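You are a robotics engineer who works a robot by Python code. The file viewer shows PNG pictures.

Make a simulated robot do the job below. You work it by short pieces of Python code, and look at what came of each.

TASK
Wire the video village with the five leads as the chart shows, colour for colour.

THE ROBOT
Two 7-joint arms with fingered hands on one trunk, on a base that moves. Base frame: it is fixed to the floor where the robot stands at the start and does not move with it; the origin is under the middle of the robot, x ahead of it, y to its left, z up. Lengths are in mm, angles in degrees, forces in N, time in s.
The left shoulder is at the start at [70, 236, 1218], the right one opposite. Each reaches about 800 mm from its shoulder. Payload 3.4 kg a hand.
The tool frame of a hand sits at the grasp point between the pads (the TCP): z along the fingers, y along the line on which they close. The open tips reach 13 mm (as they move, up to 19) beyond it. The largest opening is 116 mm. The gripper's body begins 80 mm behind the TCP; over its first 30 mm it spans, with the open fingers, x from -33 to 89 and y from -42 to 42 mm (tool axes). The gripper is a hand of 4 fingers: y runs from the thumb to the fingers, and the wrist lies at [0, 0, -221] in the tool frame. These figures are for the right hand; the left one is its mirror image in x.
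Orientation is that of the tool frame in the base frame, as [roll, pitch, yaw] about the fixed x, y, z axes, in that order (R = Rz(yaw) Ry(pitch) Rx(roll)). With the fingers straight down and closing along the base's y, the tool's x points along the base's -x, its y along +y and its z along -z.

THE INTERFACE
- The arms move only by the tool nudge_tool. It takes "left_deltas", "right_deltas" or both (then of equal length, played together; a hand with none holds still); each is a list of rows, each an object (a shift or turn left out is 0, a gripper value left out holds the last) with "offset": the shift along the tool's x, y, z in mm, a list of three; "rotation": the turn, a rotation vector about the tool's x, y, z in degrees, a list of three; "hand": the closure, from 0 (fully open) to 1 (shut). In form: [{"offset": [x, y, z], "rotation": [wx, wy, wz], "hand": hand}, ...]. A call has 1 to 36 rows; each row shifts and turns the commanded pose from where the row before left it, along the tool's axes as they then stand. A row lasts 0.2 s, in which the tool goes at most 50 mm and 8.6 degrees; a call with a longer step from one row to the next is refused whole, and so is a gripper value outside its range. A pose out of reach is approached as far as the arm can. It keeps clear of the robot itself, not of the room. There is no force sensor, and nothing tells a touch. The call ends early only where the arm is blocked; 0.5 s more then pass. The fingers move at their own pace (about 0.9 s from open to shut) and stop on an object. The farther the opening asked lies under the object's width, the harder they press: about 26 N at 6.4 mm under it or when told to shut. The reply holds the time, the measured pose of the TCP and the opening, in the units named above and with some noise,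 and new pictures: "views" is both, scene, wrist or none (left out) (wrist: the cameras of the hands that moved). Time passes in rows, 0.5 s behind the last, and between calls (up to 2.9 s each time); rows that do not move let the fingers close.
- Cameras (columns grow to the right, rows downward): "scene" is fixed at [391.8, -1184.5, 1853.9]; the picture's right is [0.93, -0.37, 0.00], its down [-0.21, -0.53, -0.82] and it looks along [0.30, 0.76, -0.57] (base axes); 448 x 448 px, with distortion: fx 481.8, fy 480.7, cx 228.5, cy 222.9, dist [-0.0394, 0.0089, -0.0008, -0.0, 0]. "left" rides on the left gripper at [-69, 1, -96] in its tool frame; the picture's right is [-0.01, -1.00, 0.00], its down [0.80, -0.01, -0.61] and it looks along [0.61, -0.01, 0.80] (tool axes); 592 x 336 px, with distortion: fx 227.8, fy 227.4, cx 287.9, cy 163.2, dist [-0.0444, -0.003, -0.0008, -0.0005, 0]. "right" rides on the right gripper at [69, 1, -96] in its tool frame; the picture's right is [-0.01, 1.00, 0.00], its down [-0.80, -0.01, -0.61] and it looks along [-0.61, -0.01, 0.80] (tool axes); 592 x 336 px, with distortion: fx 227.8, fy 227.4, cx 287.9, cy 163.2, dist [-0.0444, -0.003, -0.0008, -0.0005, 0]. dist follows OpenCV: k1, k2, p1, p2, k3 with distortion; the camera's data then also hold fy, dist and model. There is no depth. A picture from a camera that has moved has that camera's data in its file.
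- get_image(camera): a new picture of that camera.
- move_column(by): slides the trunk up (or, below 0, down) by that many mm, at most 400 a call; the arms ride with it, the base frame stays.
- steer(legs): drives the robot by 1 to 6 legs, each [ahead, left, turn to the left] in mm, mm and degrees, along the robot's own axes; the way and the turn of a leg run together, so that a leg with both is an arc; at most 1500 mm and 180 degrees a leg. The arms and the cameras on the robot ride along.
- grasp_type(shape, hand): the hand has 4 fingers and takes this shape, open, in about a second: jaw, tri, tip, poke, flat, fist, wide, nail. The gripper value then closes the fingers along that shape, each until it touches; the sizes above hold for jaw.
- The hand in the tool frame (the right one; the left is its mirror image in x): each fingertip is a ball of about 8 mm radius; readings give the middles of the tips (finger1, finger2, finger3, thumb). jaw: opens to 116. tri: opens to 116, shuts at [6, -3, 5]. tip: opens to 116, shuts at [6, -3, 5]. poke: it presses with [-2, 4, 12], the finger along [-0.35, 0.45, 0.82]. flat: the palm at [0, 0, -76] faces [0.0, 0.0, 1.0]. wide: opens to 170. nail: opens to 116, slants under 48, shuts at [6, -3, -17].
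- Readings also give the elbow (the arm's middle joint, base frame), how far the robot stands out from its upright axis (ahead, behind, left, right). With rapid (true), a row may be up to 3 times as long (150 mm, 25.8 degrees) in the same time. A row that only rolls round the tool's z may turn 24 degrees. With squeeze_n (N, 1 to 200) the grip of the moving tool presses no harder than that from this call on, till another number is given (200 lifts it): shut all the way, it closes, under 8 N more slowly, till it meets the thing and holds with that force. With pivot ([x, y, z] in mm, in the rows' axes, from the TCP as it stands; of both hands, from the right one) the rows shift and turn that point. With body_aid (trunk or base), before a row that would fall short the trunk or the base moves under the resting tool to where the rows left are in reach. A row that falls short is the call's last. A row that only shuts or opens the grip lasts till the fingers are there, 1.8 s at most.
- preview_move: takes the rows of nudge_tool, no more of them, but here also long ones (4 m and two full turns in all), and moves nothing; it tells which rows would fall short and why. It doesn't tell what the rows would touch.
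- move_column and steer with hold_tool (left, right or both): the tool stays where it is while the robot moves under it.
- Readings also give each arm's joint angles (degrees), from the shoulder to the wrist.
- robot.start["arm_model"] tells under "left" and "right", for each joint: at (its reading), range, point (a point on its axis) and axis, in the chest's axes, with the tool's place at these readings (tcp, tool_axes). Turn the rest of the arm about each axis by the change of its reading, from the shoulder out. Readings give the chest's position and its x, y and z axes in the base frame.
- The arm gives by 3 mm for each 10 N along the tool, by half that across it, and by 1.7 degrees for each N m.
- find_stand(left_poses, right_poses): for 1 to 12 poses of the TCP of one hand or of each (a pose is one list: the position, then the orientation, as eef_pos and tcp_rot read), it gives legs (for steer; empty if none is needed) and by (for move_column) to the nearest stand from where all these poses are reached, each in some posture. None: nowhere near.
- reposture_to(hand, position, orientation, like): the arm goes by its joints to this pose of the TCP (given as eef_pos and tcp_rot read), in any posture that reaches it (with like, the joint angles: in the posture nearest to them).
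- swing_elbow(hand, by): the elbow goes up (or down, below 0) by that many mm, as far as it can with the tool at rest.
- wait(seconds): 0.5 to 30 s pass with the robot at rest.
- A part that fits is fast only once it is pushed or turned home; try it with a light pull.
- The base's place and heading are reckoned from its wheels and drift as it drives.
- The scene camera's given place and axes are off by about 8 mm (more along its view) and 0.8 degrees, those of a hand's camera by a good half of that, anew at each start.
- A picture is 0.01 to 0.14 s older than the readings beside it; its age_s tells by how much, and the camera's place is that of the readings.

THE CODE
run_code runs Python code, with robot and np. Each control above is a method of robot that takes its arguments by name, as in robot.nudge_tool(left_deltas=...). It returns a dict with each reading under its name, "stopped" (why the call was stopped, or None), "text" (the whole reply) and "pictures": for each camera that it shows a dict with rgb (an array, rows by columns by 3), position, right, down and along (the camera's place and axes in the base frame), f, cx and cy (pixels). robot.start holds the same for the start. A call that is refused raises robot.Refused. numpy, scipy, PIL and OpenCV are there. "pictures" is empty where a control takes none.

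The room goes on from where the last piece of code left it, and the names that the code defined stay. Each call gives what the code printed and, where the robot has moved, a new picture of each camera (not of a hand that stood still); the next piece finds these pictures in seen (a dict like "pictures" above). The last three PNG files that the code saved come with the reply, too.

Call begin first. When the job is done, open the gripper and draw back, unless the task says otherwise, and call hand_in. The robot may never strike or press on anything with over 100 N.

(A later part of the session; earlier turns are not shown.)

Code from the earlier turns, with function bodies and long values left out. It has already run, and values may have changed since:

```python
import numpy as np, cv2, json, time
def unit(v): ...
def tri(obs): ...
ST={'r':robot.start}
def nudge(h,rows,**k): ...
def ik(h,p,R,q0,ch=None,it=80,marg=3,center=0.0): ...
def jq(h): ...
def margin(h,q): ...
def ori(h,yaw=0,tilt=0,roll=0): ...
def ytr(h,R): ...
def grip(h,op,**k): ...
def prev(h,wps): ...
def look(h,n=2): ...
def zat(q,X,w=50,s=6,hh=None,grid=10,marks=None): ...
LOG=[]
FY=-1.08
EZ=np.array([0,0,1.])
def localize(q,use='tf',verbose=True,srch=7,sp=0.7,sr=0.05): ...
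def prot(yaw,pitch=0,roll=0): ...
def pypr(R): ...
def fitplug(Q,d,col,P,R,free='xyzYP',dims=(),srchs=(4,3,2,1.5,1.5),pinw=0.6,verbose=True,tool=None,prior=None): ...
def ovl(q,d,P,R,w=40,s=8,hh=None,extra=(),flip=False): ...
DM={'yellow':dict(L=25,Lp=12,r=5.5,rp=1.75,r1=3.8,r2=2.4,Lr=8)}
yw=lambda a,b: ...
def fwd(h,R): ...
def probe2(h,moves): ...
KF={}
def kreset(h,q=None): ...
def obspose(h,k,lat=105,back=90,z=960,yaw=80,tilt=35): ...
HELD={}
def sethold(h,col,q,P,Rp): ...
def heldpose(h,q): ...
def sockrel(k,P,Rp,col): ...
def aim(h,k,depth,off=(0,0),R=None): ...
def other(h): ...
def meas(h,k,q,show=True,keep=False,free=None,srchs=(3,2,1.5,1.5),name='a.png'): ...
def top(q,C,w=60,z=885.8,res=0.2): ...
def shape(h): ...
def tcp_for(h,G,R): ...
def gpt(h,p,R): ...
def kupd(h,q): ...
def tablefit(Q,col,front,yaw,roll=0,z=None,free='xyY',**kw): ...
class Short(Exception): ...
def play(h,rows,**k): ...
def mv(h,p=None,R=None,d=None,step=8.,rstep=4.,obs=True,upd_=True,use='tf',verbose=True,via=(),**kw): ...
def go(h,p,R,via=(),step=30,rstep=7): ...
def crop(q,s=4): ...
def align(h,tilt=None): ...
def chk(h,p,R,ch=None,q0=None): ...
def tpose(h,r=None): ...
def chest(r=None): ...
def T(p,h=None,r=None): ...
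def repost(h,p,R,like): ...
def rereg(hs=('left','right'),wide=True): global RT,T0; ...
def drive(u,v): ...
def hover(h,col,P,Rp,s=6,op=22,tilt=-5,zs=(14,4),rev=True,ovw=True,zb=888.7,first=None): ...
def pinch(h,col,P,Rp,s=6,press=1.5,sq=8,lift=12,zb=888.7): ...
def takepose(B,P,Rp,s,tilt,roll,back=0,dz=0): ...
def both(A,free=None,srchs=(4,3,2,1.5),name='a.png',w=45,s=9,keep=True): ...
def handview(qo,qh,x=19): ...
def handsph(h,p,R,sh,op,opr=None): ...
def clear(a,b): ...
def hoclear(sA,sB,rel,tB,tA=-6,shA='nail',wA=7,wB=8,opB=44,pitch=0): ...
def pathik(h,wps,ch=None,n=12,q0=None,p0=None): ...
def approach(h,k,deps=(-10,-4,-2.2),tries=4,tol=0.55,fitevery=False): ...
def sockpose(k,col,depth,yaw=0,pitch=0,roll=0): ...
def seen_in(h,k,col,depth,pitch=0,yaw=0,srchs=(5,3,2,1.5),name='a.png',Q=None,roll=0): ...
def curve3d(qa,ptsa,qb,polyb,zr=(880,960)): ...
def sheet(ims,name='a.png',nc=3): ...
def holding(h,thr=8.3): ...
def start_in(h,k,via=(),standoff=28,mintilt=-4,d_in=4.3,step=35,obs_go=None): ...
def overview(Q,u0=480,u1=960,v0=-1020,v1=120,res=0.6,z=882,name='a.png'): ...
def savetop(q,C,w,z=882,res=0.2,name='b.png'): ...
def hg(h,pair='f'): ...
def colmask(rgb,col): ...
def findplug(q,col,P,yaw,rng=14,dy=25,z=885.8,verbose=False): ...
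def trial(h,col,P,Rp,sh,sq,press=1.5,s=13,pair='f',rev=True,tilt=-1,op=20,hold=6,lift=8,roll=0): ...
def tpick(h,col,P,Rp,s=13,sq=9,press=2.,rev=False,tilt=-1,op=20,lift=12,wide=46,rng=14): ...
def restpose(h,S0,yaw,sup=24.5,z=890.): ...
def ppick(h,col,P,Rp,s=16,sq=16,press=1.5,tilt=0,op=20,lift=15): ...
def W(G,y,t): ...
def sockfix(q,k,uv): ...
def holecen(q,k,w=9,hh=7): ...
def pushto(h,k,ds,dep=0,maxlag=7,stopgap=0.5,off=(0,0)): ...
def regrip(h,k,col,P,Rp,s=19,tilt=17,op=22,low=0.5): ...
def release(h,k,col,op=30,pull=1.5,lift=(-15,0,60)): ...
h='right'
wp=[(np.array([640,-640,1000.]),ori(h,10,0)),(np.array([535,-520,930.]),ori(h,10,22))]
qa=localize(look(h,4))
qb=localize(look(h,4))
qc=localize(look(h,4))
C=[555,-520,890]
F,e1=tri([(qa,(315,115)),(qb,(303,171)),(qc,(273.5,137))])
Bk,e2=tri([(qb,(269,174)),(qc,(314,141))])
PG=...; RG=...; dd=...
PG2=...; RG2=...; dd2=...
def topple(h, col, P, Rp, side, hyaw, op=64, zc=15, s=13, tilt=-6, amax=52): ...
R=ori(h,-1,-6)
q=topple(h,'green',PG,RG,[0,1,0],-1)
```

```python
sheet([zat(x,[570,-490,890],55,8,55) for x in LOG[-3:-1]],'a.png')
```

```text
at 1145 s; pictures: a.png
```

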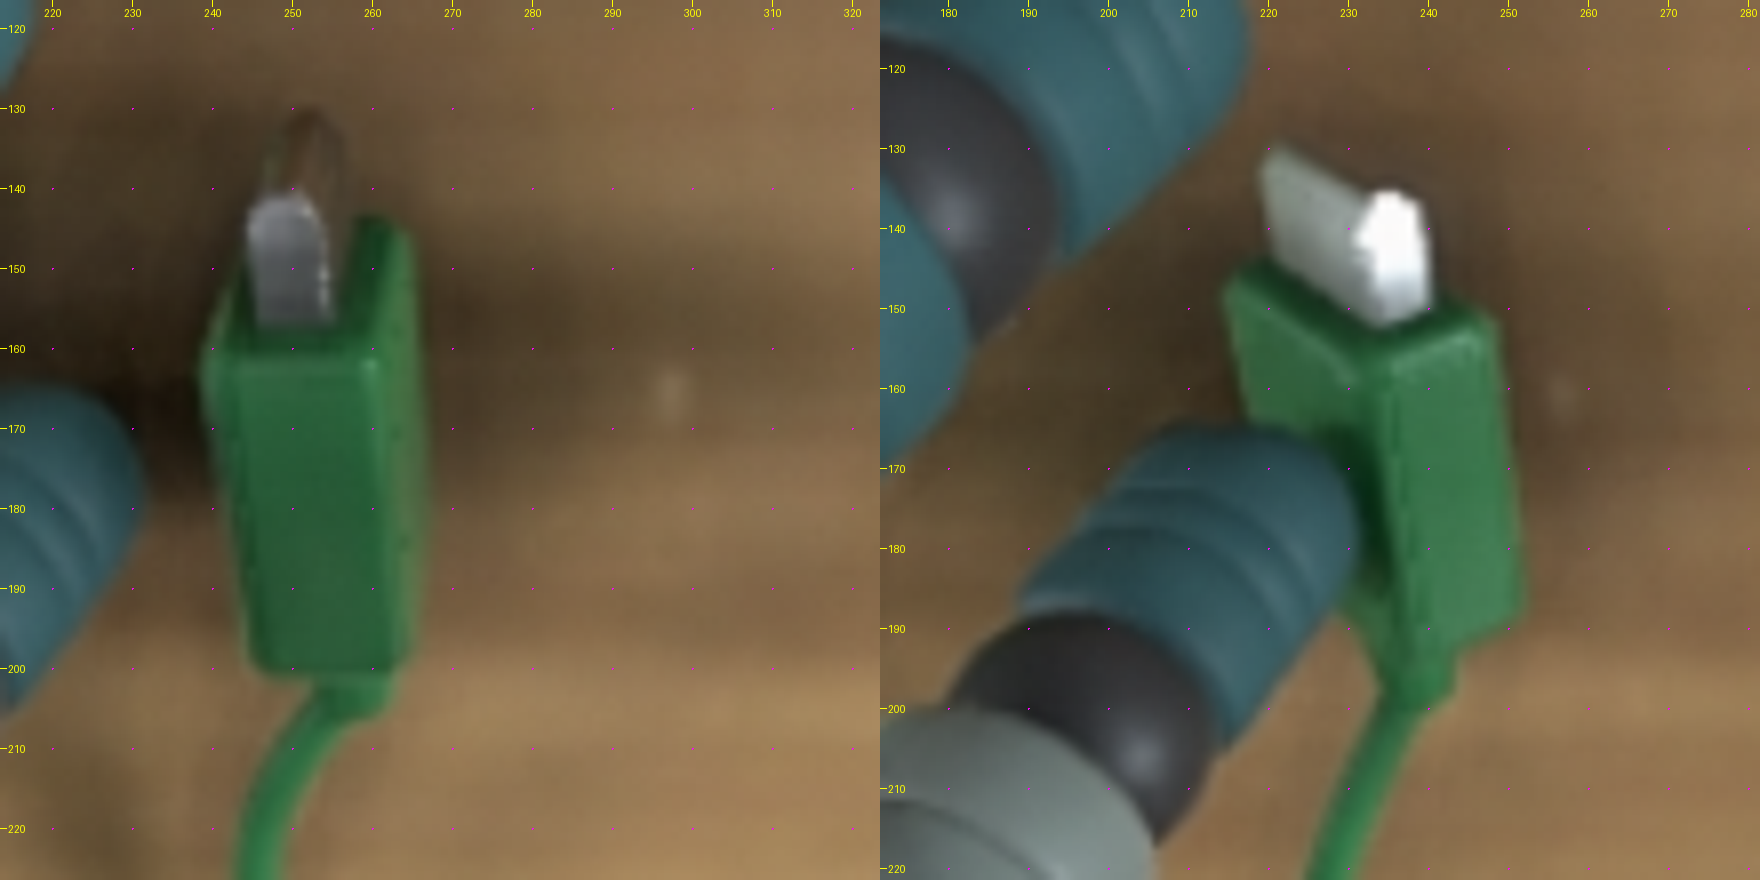

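```python
PG,RG,_=fitplug([q],DM['green'],'green',[556,-494,890.4],prot(179,0,90),free='xyY',pinw=0.)
s_=open('lib29.py').read().replace("    return mv(h,d=[0,0,14]+side*-6)","    settle(2); q1=localize(look(h),verbose=False)\n    return q1,mv(h,d=[0,0,14],step=2)"); open('lib29.py','w').write(s_); exec(s_)
q1,q=topple(h,'green',PG,RG,[0,1,0],-1,zc=13.5,amax=93)
sheet([zat(x,[570,-480,888],55,8,55) for x in (q1,q)],'a.png')
```

```text
plug [ 555.18 -493.42  890.4 ] [-179.7   -0.    90. ] tip [ 545.68 -493.47  890.4 ] n [73] res 0.16 sd [0.07 0.05 0.18] {}
right at [ 549.04 -472.34  925.23] [-1. -6.  0.] err [-0.7  -0.31  0.46] [68, 0] open 63.0
right at [ 550.7  -472.08  898.52] [-1.1 -6.   0. ] err [ 0.97 -0.05 -1.25] [47, 0] open 63.0
right at [ 549.73 -432.78  907.05] [-1.1 -6.  -0.1] err [-0.   -0.28  1.52] [58, 0] open 63.0
right at [ 550.55 -433.48  920.55] [-1. -6.  0.] err [ 0.82 -0.75 -0.23] [69, 0] open 63.5
at 1156 s; pictures: scene, right, a.png
```

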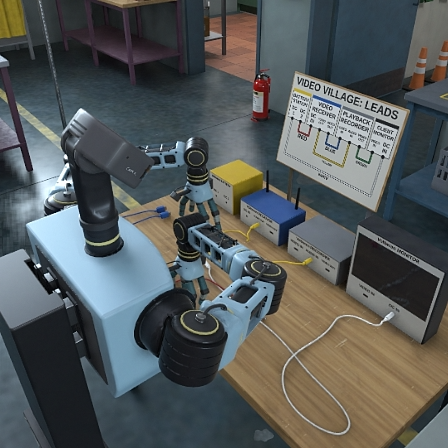

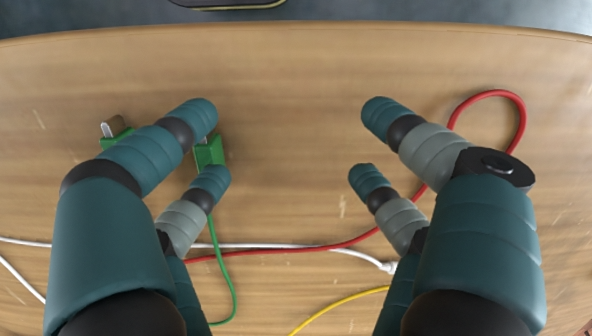

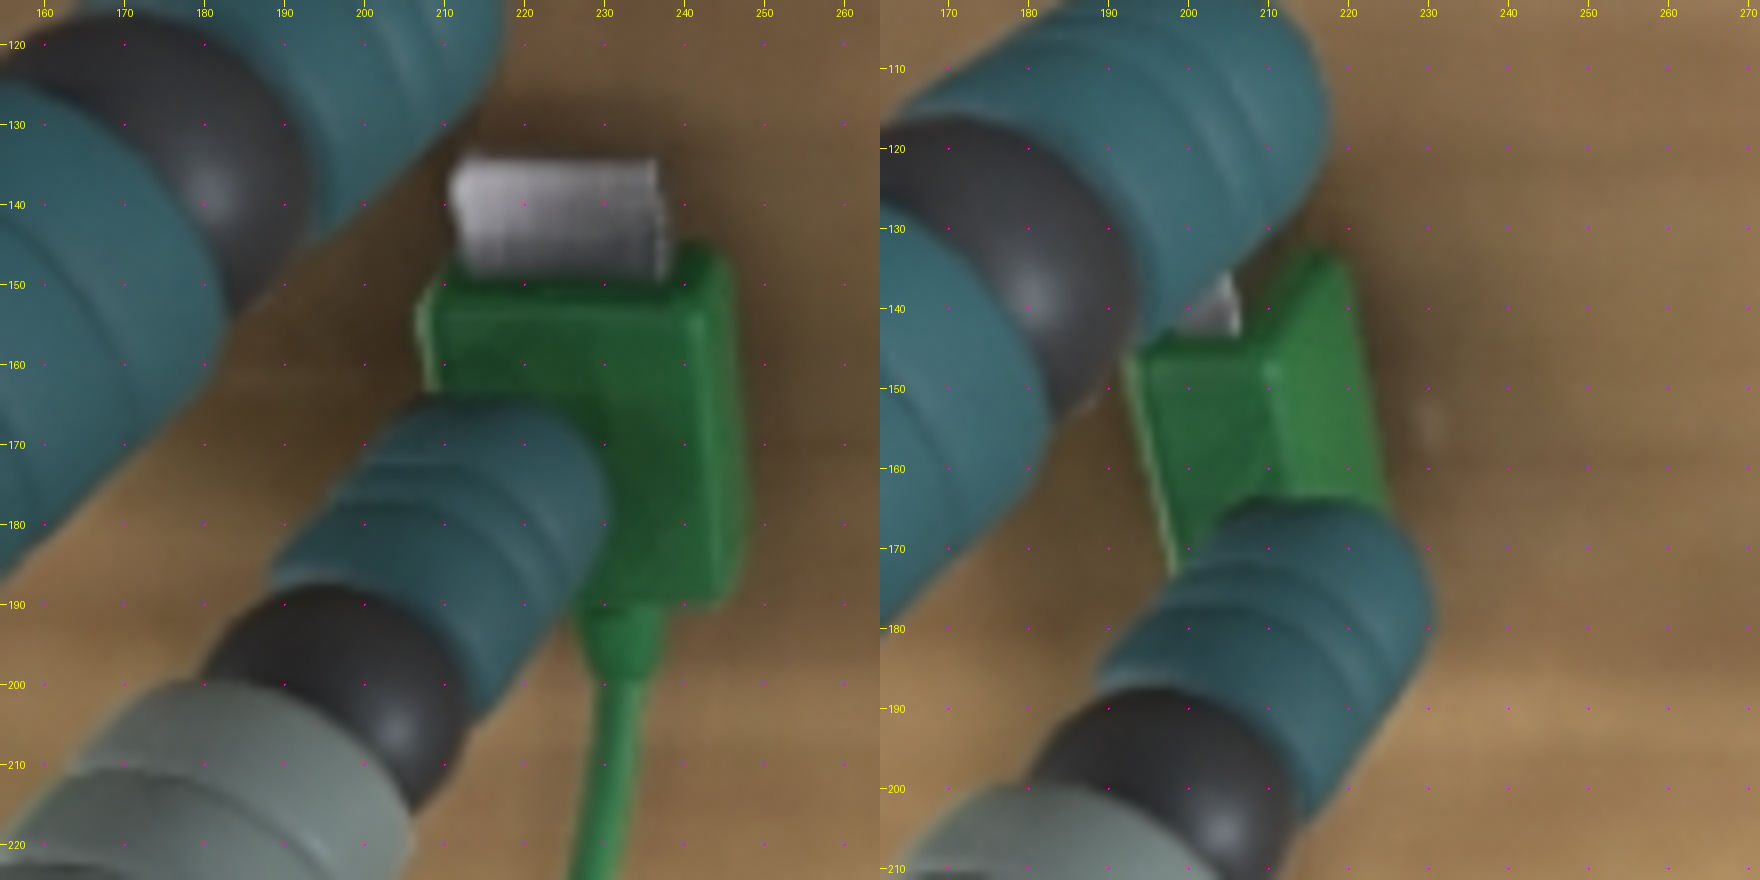

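```python
open('lib30.py','w').write('''
def tcp_rear(h,G,R): return np.array(G,float)+19*fwd(h,R)-4.3*R[:,2]
def lean(h): return -1 if h=='left' else 1
def hoposes(A,H,yaw=0,sA=5,sB=21.5,tB=25,tA=0,rA=45,back=0):
    B=other(A); ax=prot(yaw)[:,0]
    RA=ori(A,yaw,tA,lean(A)*rA); RB=ori(B,yaw,tB,lean(B)*(90-rA))
    return (tcp_rear(A,H-ax*sA,RA),RA),(tcp_for(B,H-ax*sB-RB[:,2]*back,RB),RB)
''')
exec(open('lib30.py').read())
H=np.array([810,-730,935.])
(pa,Ra),(pb,Rb)=hoposes('left',H); print('wrists',pa-221*Ra[:,2],pb-221*Rb[:,2])
for tB in (18,22,25,28,32):
  for tA in (0,-6):
    out=[]
    for opB,back in ((40,0),(14,0),(40,15),(40,30)):
        (pa,Ra),(pb,Rb)=hoposes('left',H,tB=tB,tA=tA,back=back)
        out.append(clear(handsph('left',pa,Ra,'jaw',0,7),handsph('right',pb,Rb,'jaw',opB,opB if opB>20 else 0)))
    (pa,Ra),(pb,Rb)=hoposes('left',H,tB=tB,tA=tA)
    out.append(clear(handsph('left',pa,Ra,'jaw',30,30),handsph('right',pb,Rb,'jaw',14,0)))
    print(tB,tA,np.round(out,1))
c,A=chest()
for cv in (-600,-680):
  for rA in (35,45,55):
    (pa,Ra),(pb,Rb)=hoposes('left',H,rA=rA); ch=(np.array([335,cv,1254.]),A)
    qa_,ea=ik('left',pa,Ra,jq('left'),ch,it=200,center=10); qb_,eb=ik('right',pb,Rb,jq('right'),ch,it=200,center=10)
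    print(cv,rA,qa_.round(0),round(ea,1),margin('left',qa_).min().round(0),qb_.round(0),round(eb,1),margin('right',qb_).min().round(0))
```

```text
wrists [ 824.   -570.69 1094.31] [ 676.06 -868.71 1073.71]
18 0 [8.  6.3 8.1 8.7 7.5]
18 -6 [11.9  8.6 10.5 11.5 11.8]
22 0 [10.1  8.1  9.8 10.8 10.3]
22 -6 [13.8  8.6 11.5 13.4 14.3]
25 0 [11.7  8.3 10.5 12.3 12.4]
25 -6 [14.3  8.6 12.3 14.9 15. ]
28 0 [13.1  8.3 11.2 13.8 14.5]
28 -6 [14.7  8.6 13.  16.3 15.5]
32 0 [13.8  8.3 12.2 15.7 15.4]
32 -6 [14.8  8.6 14.  18.2 15.8]
-600 35 [ 60.   9. -73.  72.  78. -62. -35.] 0.0 32.0 [  78.   69. -118.  117.  -21.    4.   67.] 0.0 27.0
-600 45 [ 53.  12. -66.  75.  80. -57. -44.] 0.0 35.0 [ 33.  69. -64. 122.  68. -27. -34.] 0.0 22.0
-600 55 [ 45.  12. -58.  74.  85. -54. -55.] 0.0 35.0 [ 36.  66. -64. 125.  54. -40. -23.] 0.0 19.0
-680 35 [ 57.  23. -69.  84.  80. -65. -39.] 0.0 46.0 [ 34.  57. -69. 118.  56. -21. -21.] 0.0 26.0
-680 45 [ 48.  24. -60.  84.  84. -61. -48.] 0.0 47.0 [ 35.  54. -66. 121.  46. -36. -15.] 0.0 23.0
-680 55 [ 39.  23. -50.  83.  88. -60. -60.] 0.0 46.0 [ 39.  50. -67. 123.  41. -50. -12.] 0.0 21.0
at 1156 s; pictures: none, as the robot has not moved
```

```python
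go('right',[680,-820,1020],ori('right',0,0),via=[([570,-480,990],ori('right',0,0))])
h='left'
wp=[(np.array([640,-400,1010.]),ori(h,90,0)),(np.array([541,-488,945.]),ori(h,180,-1)),(np.array([541,-488,895.]),ori(h,180,-1))]
prev(h,wp); print(pathik(h,wp))
go(h,*wp[1],via=wp[:1]); grip(h,50); q=localize(look(h)); kreset(h,q)
PG,RG,_=fitplug([q],DM['green'],'green',[555,-488,890.4],prot(179,0,90),free='xyY',pinw=0.,srchs=(7,5,3,2,1.5))
sheet([ovl(q,DM['green'],PG,RG,60,7,50)])
```

```text
right p [ 678.2 -820.9 1022.3] ytr [ 0.  -0.  -0.3] open 63.5 q [86.2, 54.8, -85.9, 108.6, 88.0, -91.8, -36.7] elb [  475. -1045.  1237.] chest [ 227. -600. 1246.] t 1160.1
every row is in reach
left fingertips at the last pose, as now bent (base frame): [[663.0, -239.0, 894.0], [627.0, -250.0, 893.0], [665.0, -377.0, 895.0], [701.0, -366.0, 894.0]]
{'q': array([  32.,   40.,  -61.,  129.,   47., -104.,  163.]), 'marg': np.float64(5.0), 'err': np.float64(0.0), 'dq': np.float64(37.0), 'j6min': np.float64(86.0), 'j4min': np.float64(104.0)}
left p [ 542.2 -487.3  949.6] ytr [179.5  -1.4   0.2] open 116.0 q [53.7, 45.7, -73.2, 134.0, 63.3, -99.0, 172.4] elb [ 477. -191. 1136.] chest [ 228. -601. 1252.] t 1166.6
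loc left [-0.12 -0.38 -0.89 -0.   -0.    0.04] [35, 0] 0.11 tcp [ 543.64 -486.54  948.78] [179.69  -1.42   0.14]
plug [ 554.96 -483.39  890.4 ] [178.1  -0.   90. ] tip [ 545.47 -483.07  890.4 ] n [106] res 0.21 sd [0.07 0.04 0.15] {}
at 1169 s; pictures: scene, right, left, a.png
```

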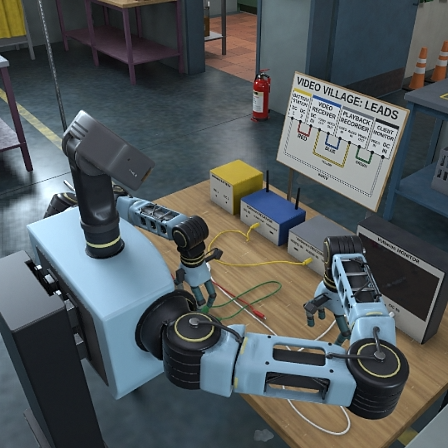

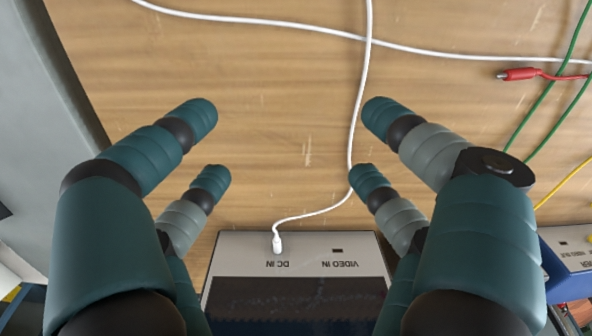

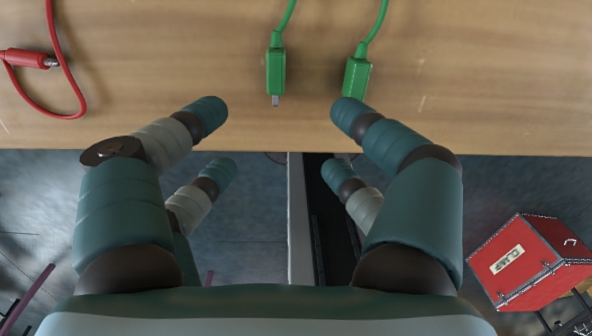

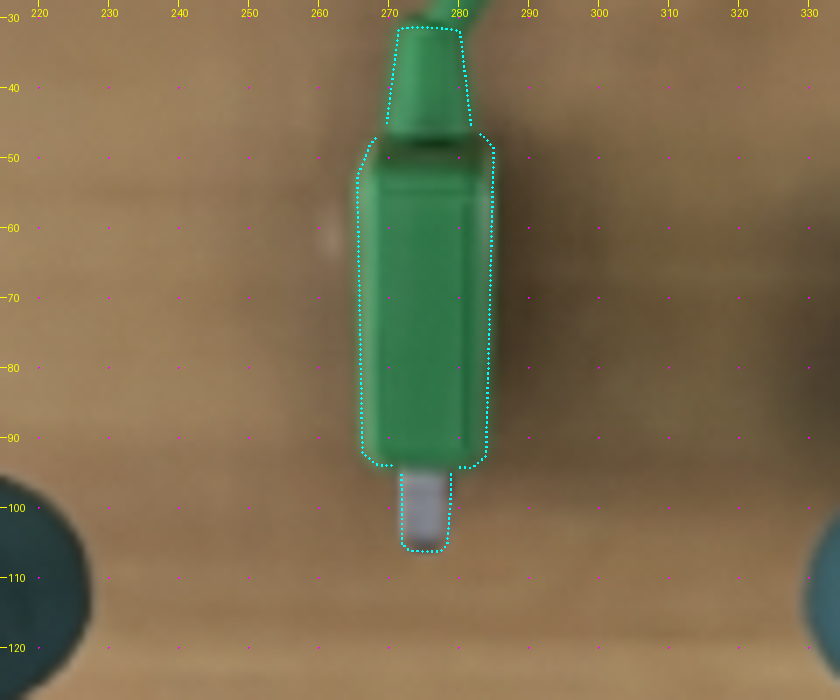

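```python
open('lib31.py','w').write('''
def epick(h,col,P,Rp,s=5.5,z=891.,sq=20,op=24,lift=25,tilt=-1):
    R=ori(h,pypr(Rp)[0],tilt); G=P-Rp[:,0]*s; G[2]=z
    q=mv(h,tcp_rear(h,G+[0,0,22],R),R,step=12,rstep=5); grip(h,op,squeeze_n=200)
    q=mv(h,tcp_rear(h,G+[0,0,3],KF[h]['R']),None,step=6); q=mv(h,tcp_rear(h,G,KF[h]['R']),None,step=3)
    nudge(h,[{'hand':1.0},{},{}],squeeze_n=sq); q0=localize(look(h),verbose=False)
    g=q0['tp']+q0['tR']@q0['tips'][[0,3]].mean(0); ey=np.cross(EZ,Rp[:,0])
    P1,R1,_=fitplug([q0],DM[col],col,P+ey*((g-P)@ey),Rp,free='xyY',srchs=(3,2,1.5),pinw=0.); sethold(h,col,q0,P1,R1)
    print('s',((P1-g)@R1[:,0]).round(2),'z',g[2].round(2))
    q1=mv(h,d=[0,0,lift],step=6); print(ST['r'][h+'_fingertips'])
    sheet([ovl(x,DM[col],*heldpose(h,x),55,7,55) for x in (q0,q1)],'a.png'); return q1
''')
exec(open('lib31.py').read())
q=epick(h,'green',PG,RG)
```

```text
left at [ 538.57 -484.34  916.53] [178.2  -0.7  -0.3] err [-2.83 -1.41 -0.43] [22, 0] open 49.7
left at [ 542.49 -482.53  897.58] [178.1  -0.7  -0.3] err [ 1.07  0.46 -0.49] [17, 0] open 24.6
left at [ 541.16 -482.49  894.6 ] [178.1  -0.8  -0.2] err [-0.26  0.47 -0.46] [16, 0] open 24.6
plug [ 554.6  -483.58  890.4 ] [177.3  -0.   90. ] tip [ 545.11 -483.12  890.4 ] n [108] res 0.46 sd [0.06 0.06 0.17] {}
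s 6.28 z 890.19
left at [ 542.3  -482.62  920.37] [178.1  -0.8  -0.3] err [1.03 0.07 0.57] [23, 0] open 6.2
[[-19.7, 9.9, 5.0], [19.0, 5.8, 2.5], [19.2, -5.0, 4.0], [-19.3, -11.6, 4.6]]
at 1176 s; pictures: scene, left, a.png
```

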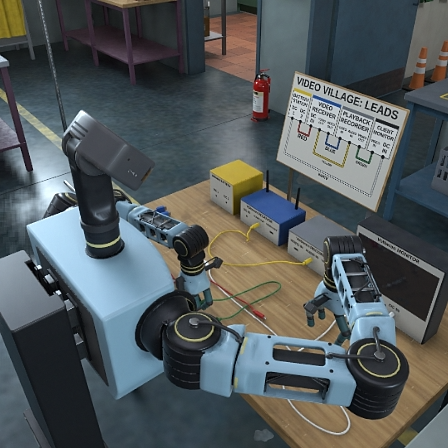

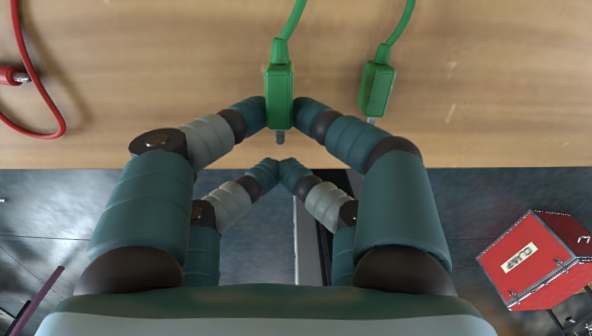

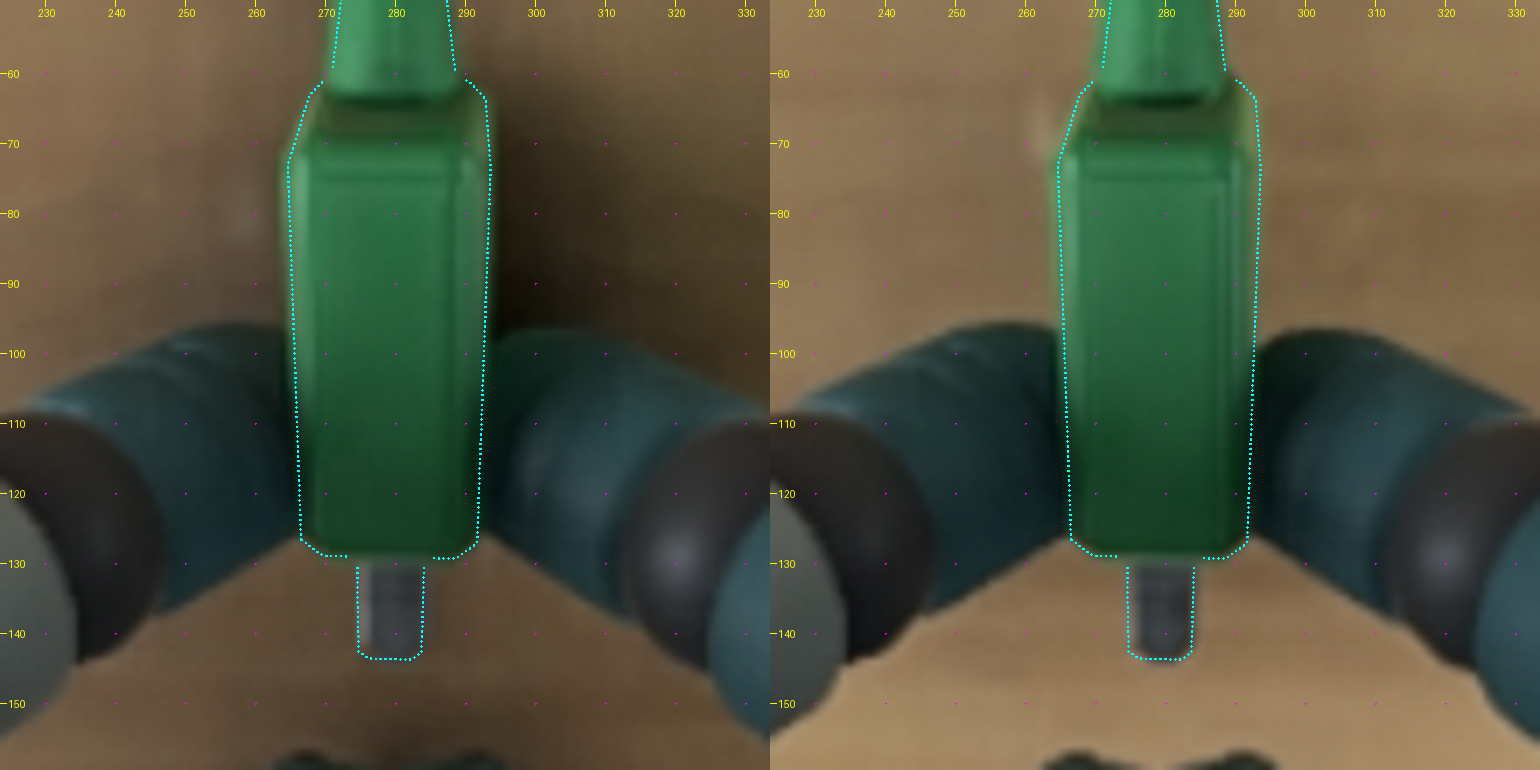

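```python
def WR(h,G,y,t=0,r=0): R=ori(h,y,t,r); return (tcp_rear(h,G,R),R)
wp=[WR(h,[595,-460,980],160),WR(h,[680,-400,1020],115),WR(h,[750,-410,1045],70),WR(h,[735,-500,1060],25),WR(h,[700,-600,1030],0)]
r=prev(h,wp)
if 'every row' in r['text']:
    q=mv(h,*wp[-1],via=wp[:-1],step=18,rstep=6); print(hg(h,'r'))
```

```text
every row is in reach
left fingertips at the last pose, as now bent (base frame): [[851.0, -378.0, 1028.0], [886.0, -362.0, 1030.0], [883.0, -352.0, 1029.0], [844.0, -357.0, 1029.0]]
left at [ 717.7  -601.15 1034.33] [ 0.1  0.2 -0.5] err [-1.3  -1.15  0.03] [92, 11] open 6.2
10.75
at 1185 s; pictures: scene, left
```

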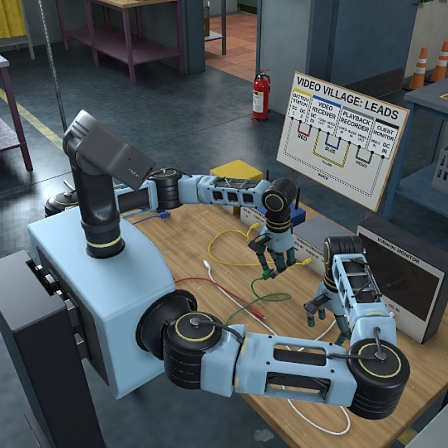

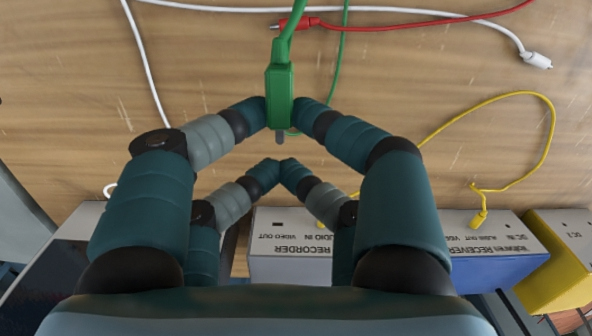

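```python
go('right',[640,-850,1020],ori('right',0,10)); grip('right',40)
drive(335,-680)
H=np.array([815,-715,945.]); A_='left'; B_='right'
(pa,Ra),(pb,Rb)=hoposes(A_,H,sA=6.3,rA=50,back=60)
q=mv(A_,pa,Ra,step=12,rstep=5); print(hg(A_,'r'))
print(prev(B_,[(pb,Rb)])['text'][:0]); go(B_,pb,Rb,step=15,rstep=5)
qb=localize(look(B_)); kreset(B_,qb)
def both2(A,srchs=(4,3,2,1.5),name='a.png',keep=True):
    B=other(A); qa=localize(look(A),verbose=False); qb=localize(look(B),verbose=False); col=HELD[A]['col']
    P0,R0=heldpose(A,qa); P,Rp,_=fitplug([qa,qb],DM[col],col,P0,R0,free='xyzYPR',srchs=srchs,pinw=0.2)
    print(' loc',qa['loc'][1],qb['loc'][1],'moved',(P-P0).round(2),(pypr(Rp)-pypr(R0)).round(1))
    g=gpt(B,qb['tp'],qb['tR']); print(' taker pads in plug frame',(Rp.T@(g-P)).round(2),'pinch axis',(Rp.T@qb['tR'][:,1]).round(3))
    if keep: sethold(A,col,qa,P,Rp)
    sheet([ovl(qa,DM[col],P,Rp,55,8,55),ovl(qb,DM[col],P,Rp,55,8,55)],name)
    return P,Rp,qa,qb
P,Rp,qa,qb=both2(A_,srchs=(6,4,3,2,1.5))
```

```text
right p [ 640.8 -847.6 1020.6] ytr [-0.2  9.8 -0.1] open 63.5 q [83.9, 69.9, -86.1, 127.5, 78.7, -84.6, -32.4] elb [  412. -1085.  1242.] chest [ 227. -602. 1252.] t 1186.7
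 reg left [-0.74  0.82 -0.84 -0.01 -0.04  0.01] [93, 14] 0.07
 reg right [-1.92  1.35 -0.88  0.   -0.13 -0.02] [93, 0] 0.08
 reg left [ 0.57 -0.26 -0.8  -0.01 -0.02  0.02] [94, 14] 0.07
 reg right [-0.68  0.32 -0.86 -0.01 -0.12 -0.02] [93, 0] 0.09
chest [ 332.3 -681.  1253.4] yaw -0.76
left at [ 827.75 -711.34  946.78] [ -0.4   0.4 -50. ] err [ 0.05  0.36 -0.98] [41, 6] open 6.0
10.2
every row is in reach
right fingertips at the last pose, as now bent (base frame): [[916.0, -474.0, 992.0], [951.0, -473.0, 1005.0], [964.0, -514.0, 969.0], [928.0, -514.0, 956.0]]

right p [ 750.3 -749.2  982.8] ytr [-0.1 25.  39.9] open 39.4 q [64.8, 63.7, -89.1, 133.1, 47.9, -38.7, -0.4] elb [  531. -1153.  1193.] chest [ 333. -678. 1254.] t 1196.9
loc right [-0.16 -0.03  0.55  0.05 -0.09  0.03] [44, 10] 0.08 tcp [ 749.44 -749.56  983.61] [-0.07 25.06 39.99]
plug [ 814.06 -713.31  943.64] [ 1.1  2.7 40.8] tip [ 823.55 -713.13  944.1 ] n [111, 49] res 0.52 sd [0.05 0.1  0.09 0.28 0.25 0.23] {}
 loc [40, 6] [44, 10] moved [-0.43  1.12  0.39] [1.2 1.2 0.6]
 taker pads in plug frame [-44.19   0.8   59.18] pinch axis [ 0.05  1.   -0.02]
at 1197 s; pictures: scene, right, left, a.png
```

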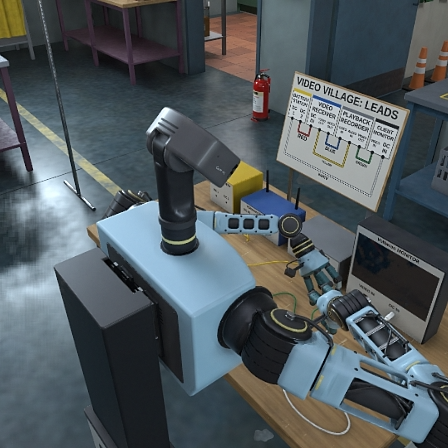

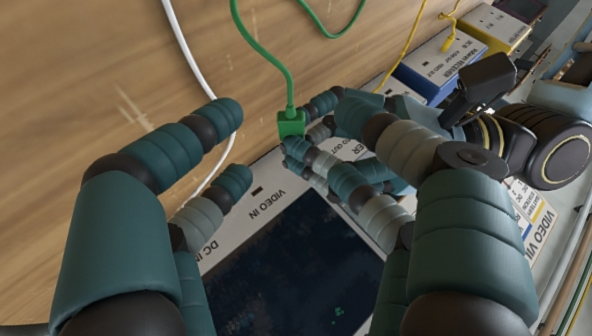

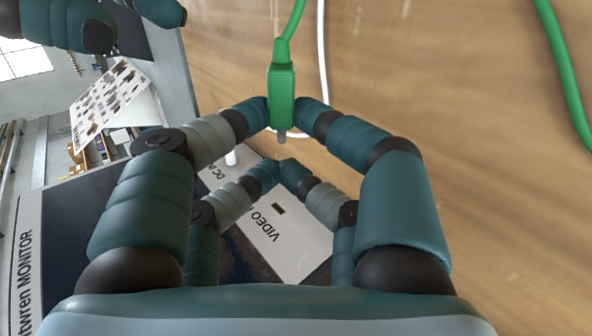

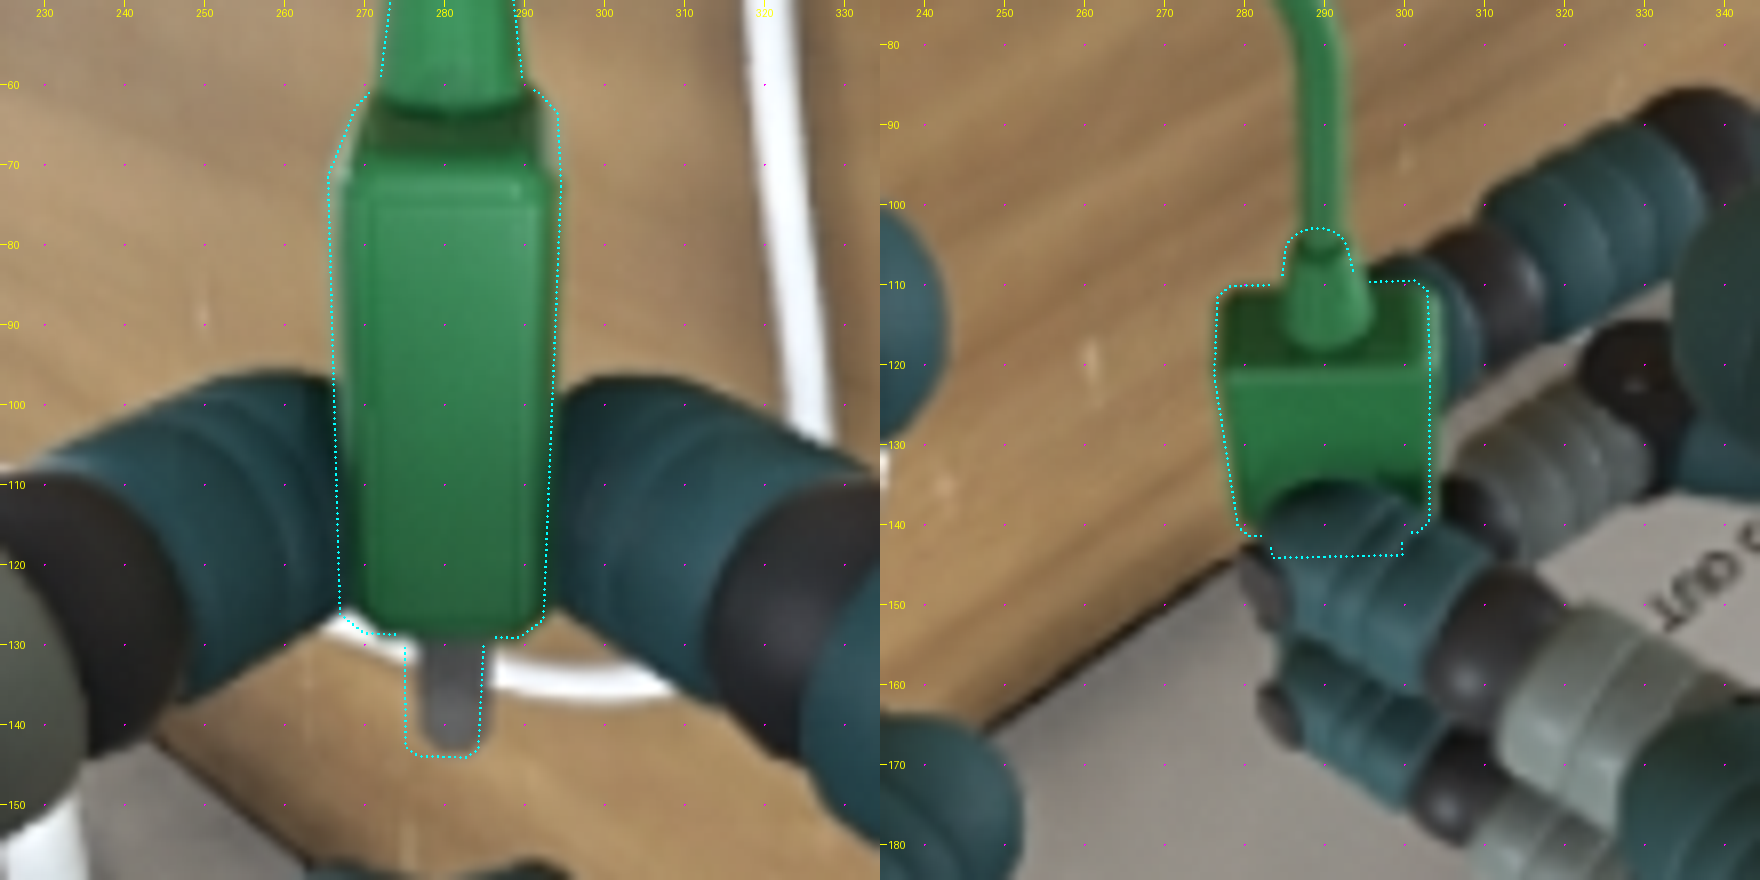

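```python
def takeat(B,P,Rp,s=21,tB=25,back=0):
    a=pypr(Rp); rl=(a[2]+90)%180-90
    R=prot(a[0],a[1],0)@ori(B,0,tB,rl); G=P-Rp[:,0]*s-R[:,2]*back
    return tcp_for(B,G,R),R
for back in (25,8):
    pb,Rb=takeat(B_,P,Rp,back=back); print('clear',clear(handsph(A_,qa['tp'],qa['tR'],'jaw',0,7),handsph(B_,pb,Rb,'jaw',40)).round(1))
    mv(B_,pb,Rb,step=7); P,Rp,qa,qb=both2(A_)
```

```text
clear 12.1
right at [ 761.23 -726.12  955.86] [ 3.6 28.6 40.9] err [-1.86  0.25  0.64] [34, 5] open 39.4
plug [ 813.85 -712.67  944.  ] [ 2.5  3.5 40.7] tip [ 823.33 -712.25  944.59] n [113, 41] res 0.36 sd [0.05 0.09 0.09 0.24 0.22 0.2 ] {}
 loc [33, 6] [36, 5] moved [-0.26  0.54  0.33] [ 1.4  0.8 -0.2]
 taker pads in plug frame [-33.35   0.95  22.94] pinch axis [0.03 1.   0.  ]
clear 13.2
right at [ 771.68 -715.67  945.13] [ 5.4 29.6 41. ] err [1.18 0.94 1.45] [29, 5] open 39.4
plug [ 813.66 -712.77  944.06] [ 2.1  3.3 40.5] tip [ 823.14 -712.42  944.6 ] n [82, 41] res 0.35 sd [0.05 0.07 0.07 0.2  0.2  0.23] {}
 loc [30, 6] [28, 5] moved [-0.08 -0.05  0.01] [-0.4 -0.3 -0.2]
 taker pads in plug frame [-22.91   1.31   7.66] pinch axis [-0.01  1.    0.01]
at 1200 s; pictures: scene, right, a.png
```

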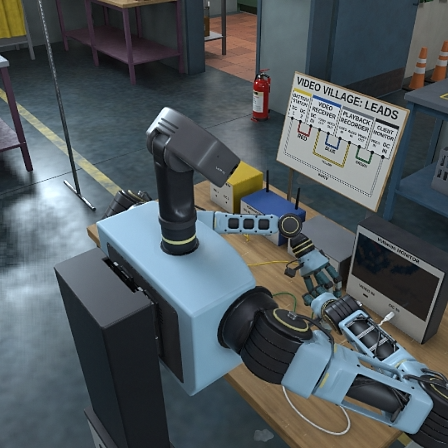

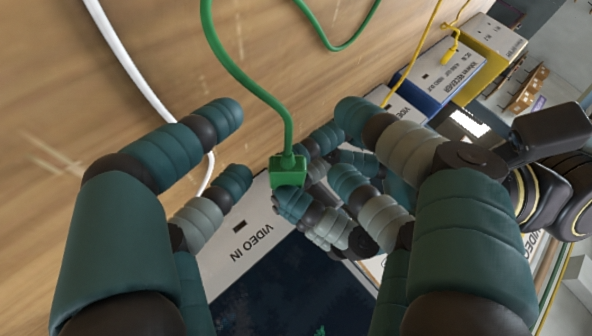

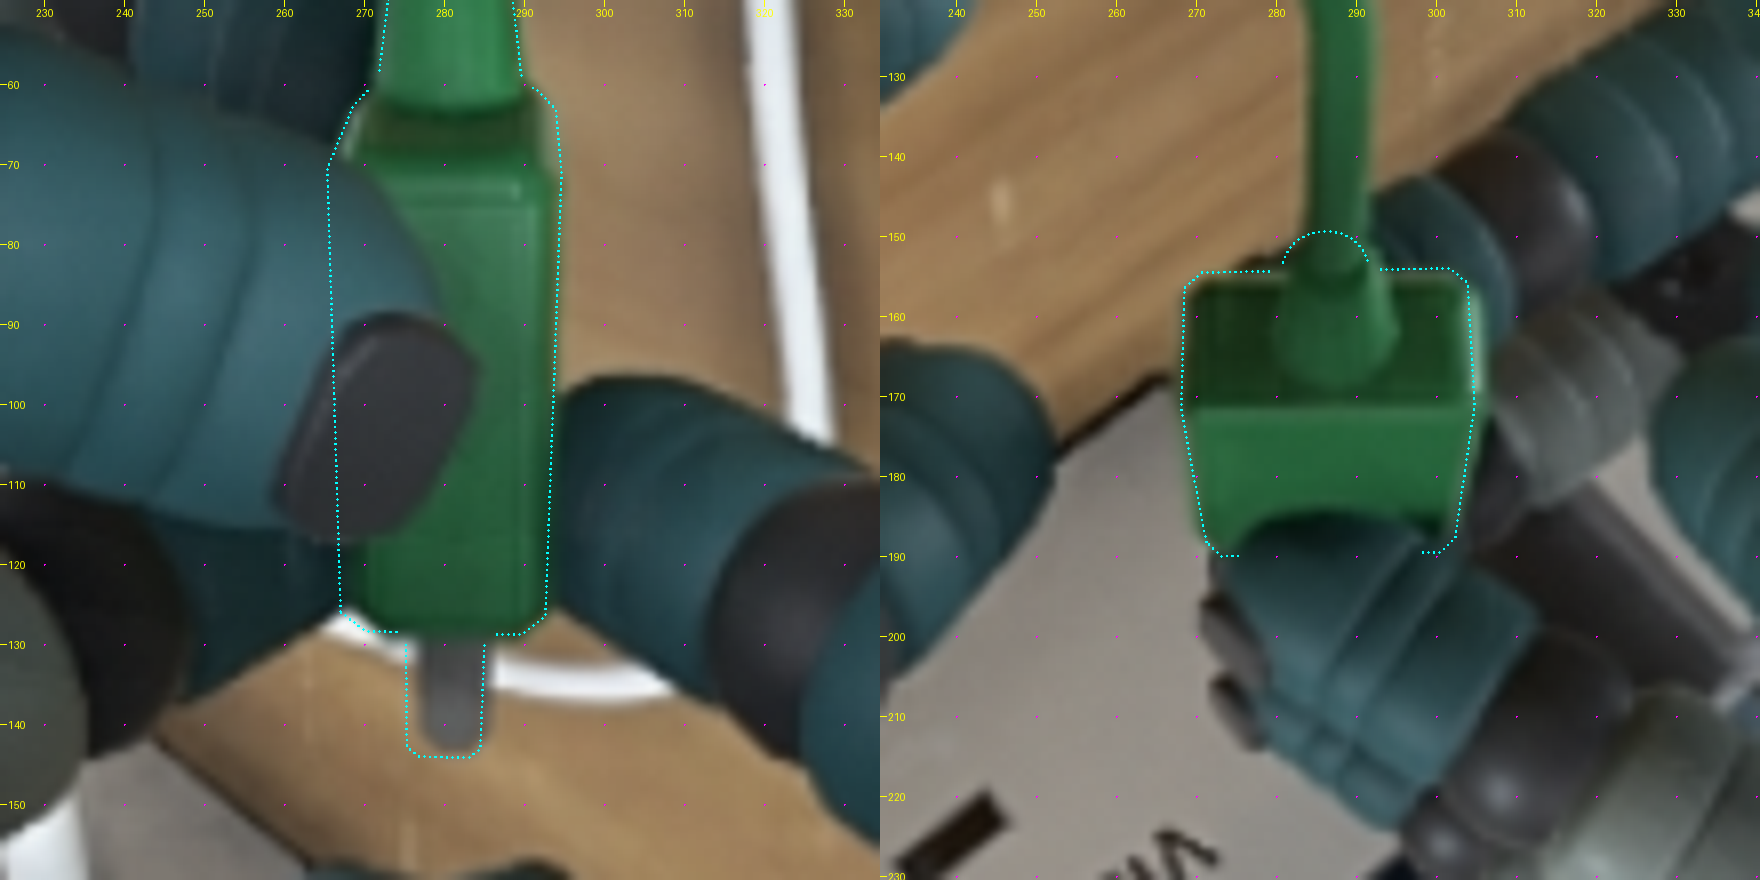

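```python
pb,Rb=takeat(B_,P+Rp[:,1]*0.6-Rp[:,2]*0.4,Rp,s=20.5,back=0)
qb=mv(B_,pb,None,step=4); print((Rp.T@(gpt(B_,qb['tp'],qb['tR'])-P)).round(2))
nudge(B_,[{'hand':1.0},{},{}],squeeze_n=14); print(ST['r'][B_+'_fingertips'])
P,Rp,qa,qb=both2(A_,srchs=(3,2,1.5))
```

```text
right at [ 774.92 -710.41  937.23] [ 5.4 29.7 41. ] err [ 0.66  0.4  -1.52] [30, 5] open 39.4
[-19.92  -0.04  -1.82]
[[19.0, 5.8, 3.8], [-19.5, 16.5, 3.8], [-19.2, -15.9, 3.7], [19.4, -4.8, 2.9]]
plug [ 813.44 -712.82  943.58] [ 2.3  1.5 39.6] tip [ 822.93 -712.44  943.83] n [59, 23] res 0.35 sd [0.06 0.08 0.09 0.36 0.33 0.46] {}
 loc [30, 6] [28, 6] moved [-0.18 -0.19 -0.73] [ 0.2 -1.7 -0.8]
 taker pads in plug frame [-19.44  -0.01  -2.24] pinch axis [-0.02  1.    0.03]
at 1203 s; pictures: scene, right, a.png
```

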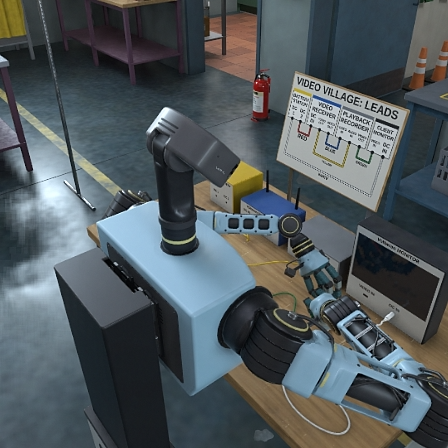

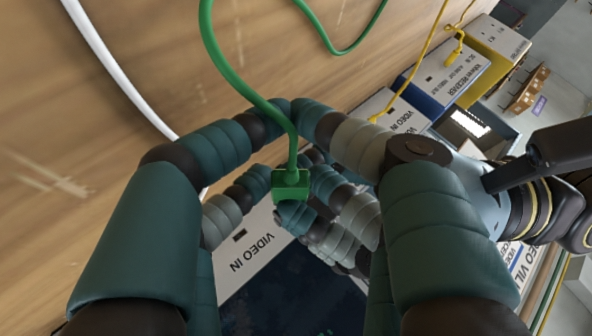

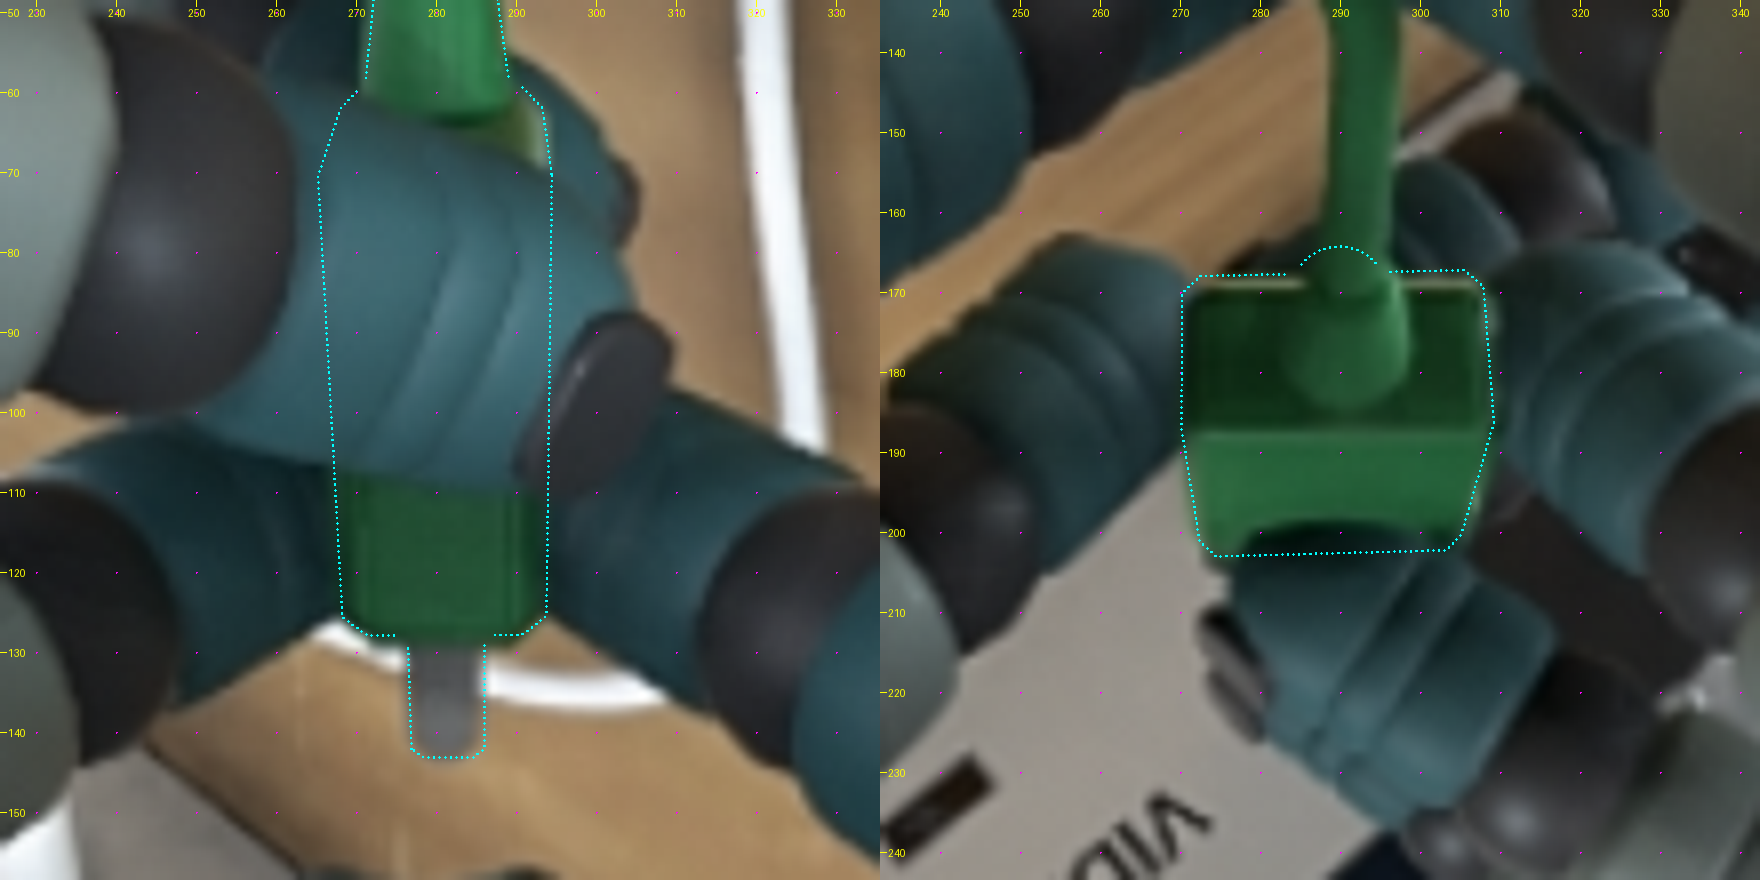

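```python
def finish_ho(A,P,Rp,qb):
    B=other(A); col=HELD[A]['col']; a=pypr(Rp); Rp=prot(a[0],a[1],(a[2]+90)%180-90)
    sethold(B,col,qb,P,Rp); grip(A,30,squeeze_n=200); nudge(B,[{'hand':1.0},{}],squeeze_n=200)
    mv(A,d=-KF[A]['R'][:,2]*70,step=8); print(ST['r'][B+'_fingertips'])
finish_ho(A_,P,Rp,qb)
h='right'; k='monv'
po,Ro=obspose('left',k,lat=130,z=965)
grip('left',116); go('left',po,Ro,via=[(po+[-10,0,25],ori('left',-40,20,-20))],step=15)
def alignf(h): return prot(FY)@HELD[h]['R'].T
R=alignf(h); print(ytr(h,R))
q=mv(h,aim(h,k,-30,R=R),R,step=10,rstep=5)
q2,P,Rp=meas(h,k,q,keep=True,srchs=(4,3,2,1.5))
```

```text
left at [ 828.48 -657.3   990.51] [ -0.4   0.5 -50. ] err [ 0.85  0.39 -1.24] [48, 5] open 31.9
[[18.8, 5.3, 2.8], [-19.5, 16.5, 3.8], [-19.0, -14.8, 3.6], [19.1, -4.1, 3.0]]
left p [ 840.5 -619.6  967.7] ytr [-80.8  35.   -0.1] open 115.7 q [55.2, 40.9, -63.0, 95.7, 84.6, -65.5, -126.2] elb [ 601. -291. 1133.] chest [ 331. -678. 1253.] t 1212.4
[ 0.29 26.45  1.41]
right at [ 849.62 -750.6   913.22] [ 0.4 26.5  1.1] err [-1.   -1.13  0.1 ] [63, 11] open 5.6
 tip(depth,left,up) rigid [-30.99  -1.03   0.17] [ 0.1  0.1 -0.3]  fit [-31.46  -0.83  -0.08] [-1.3 -2.   1.5] obs [63, 5]
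at 1215 s; pictures: scene, right, left, a.png
```

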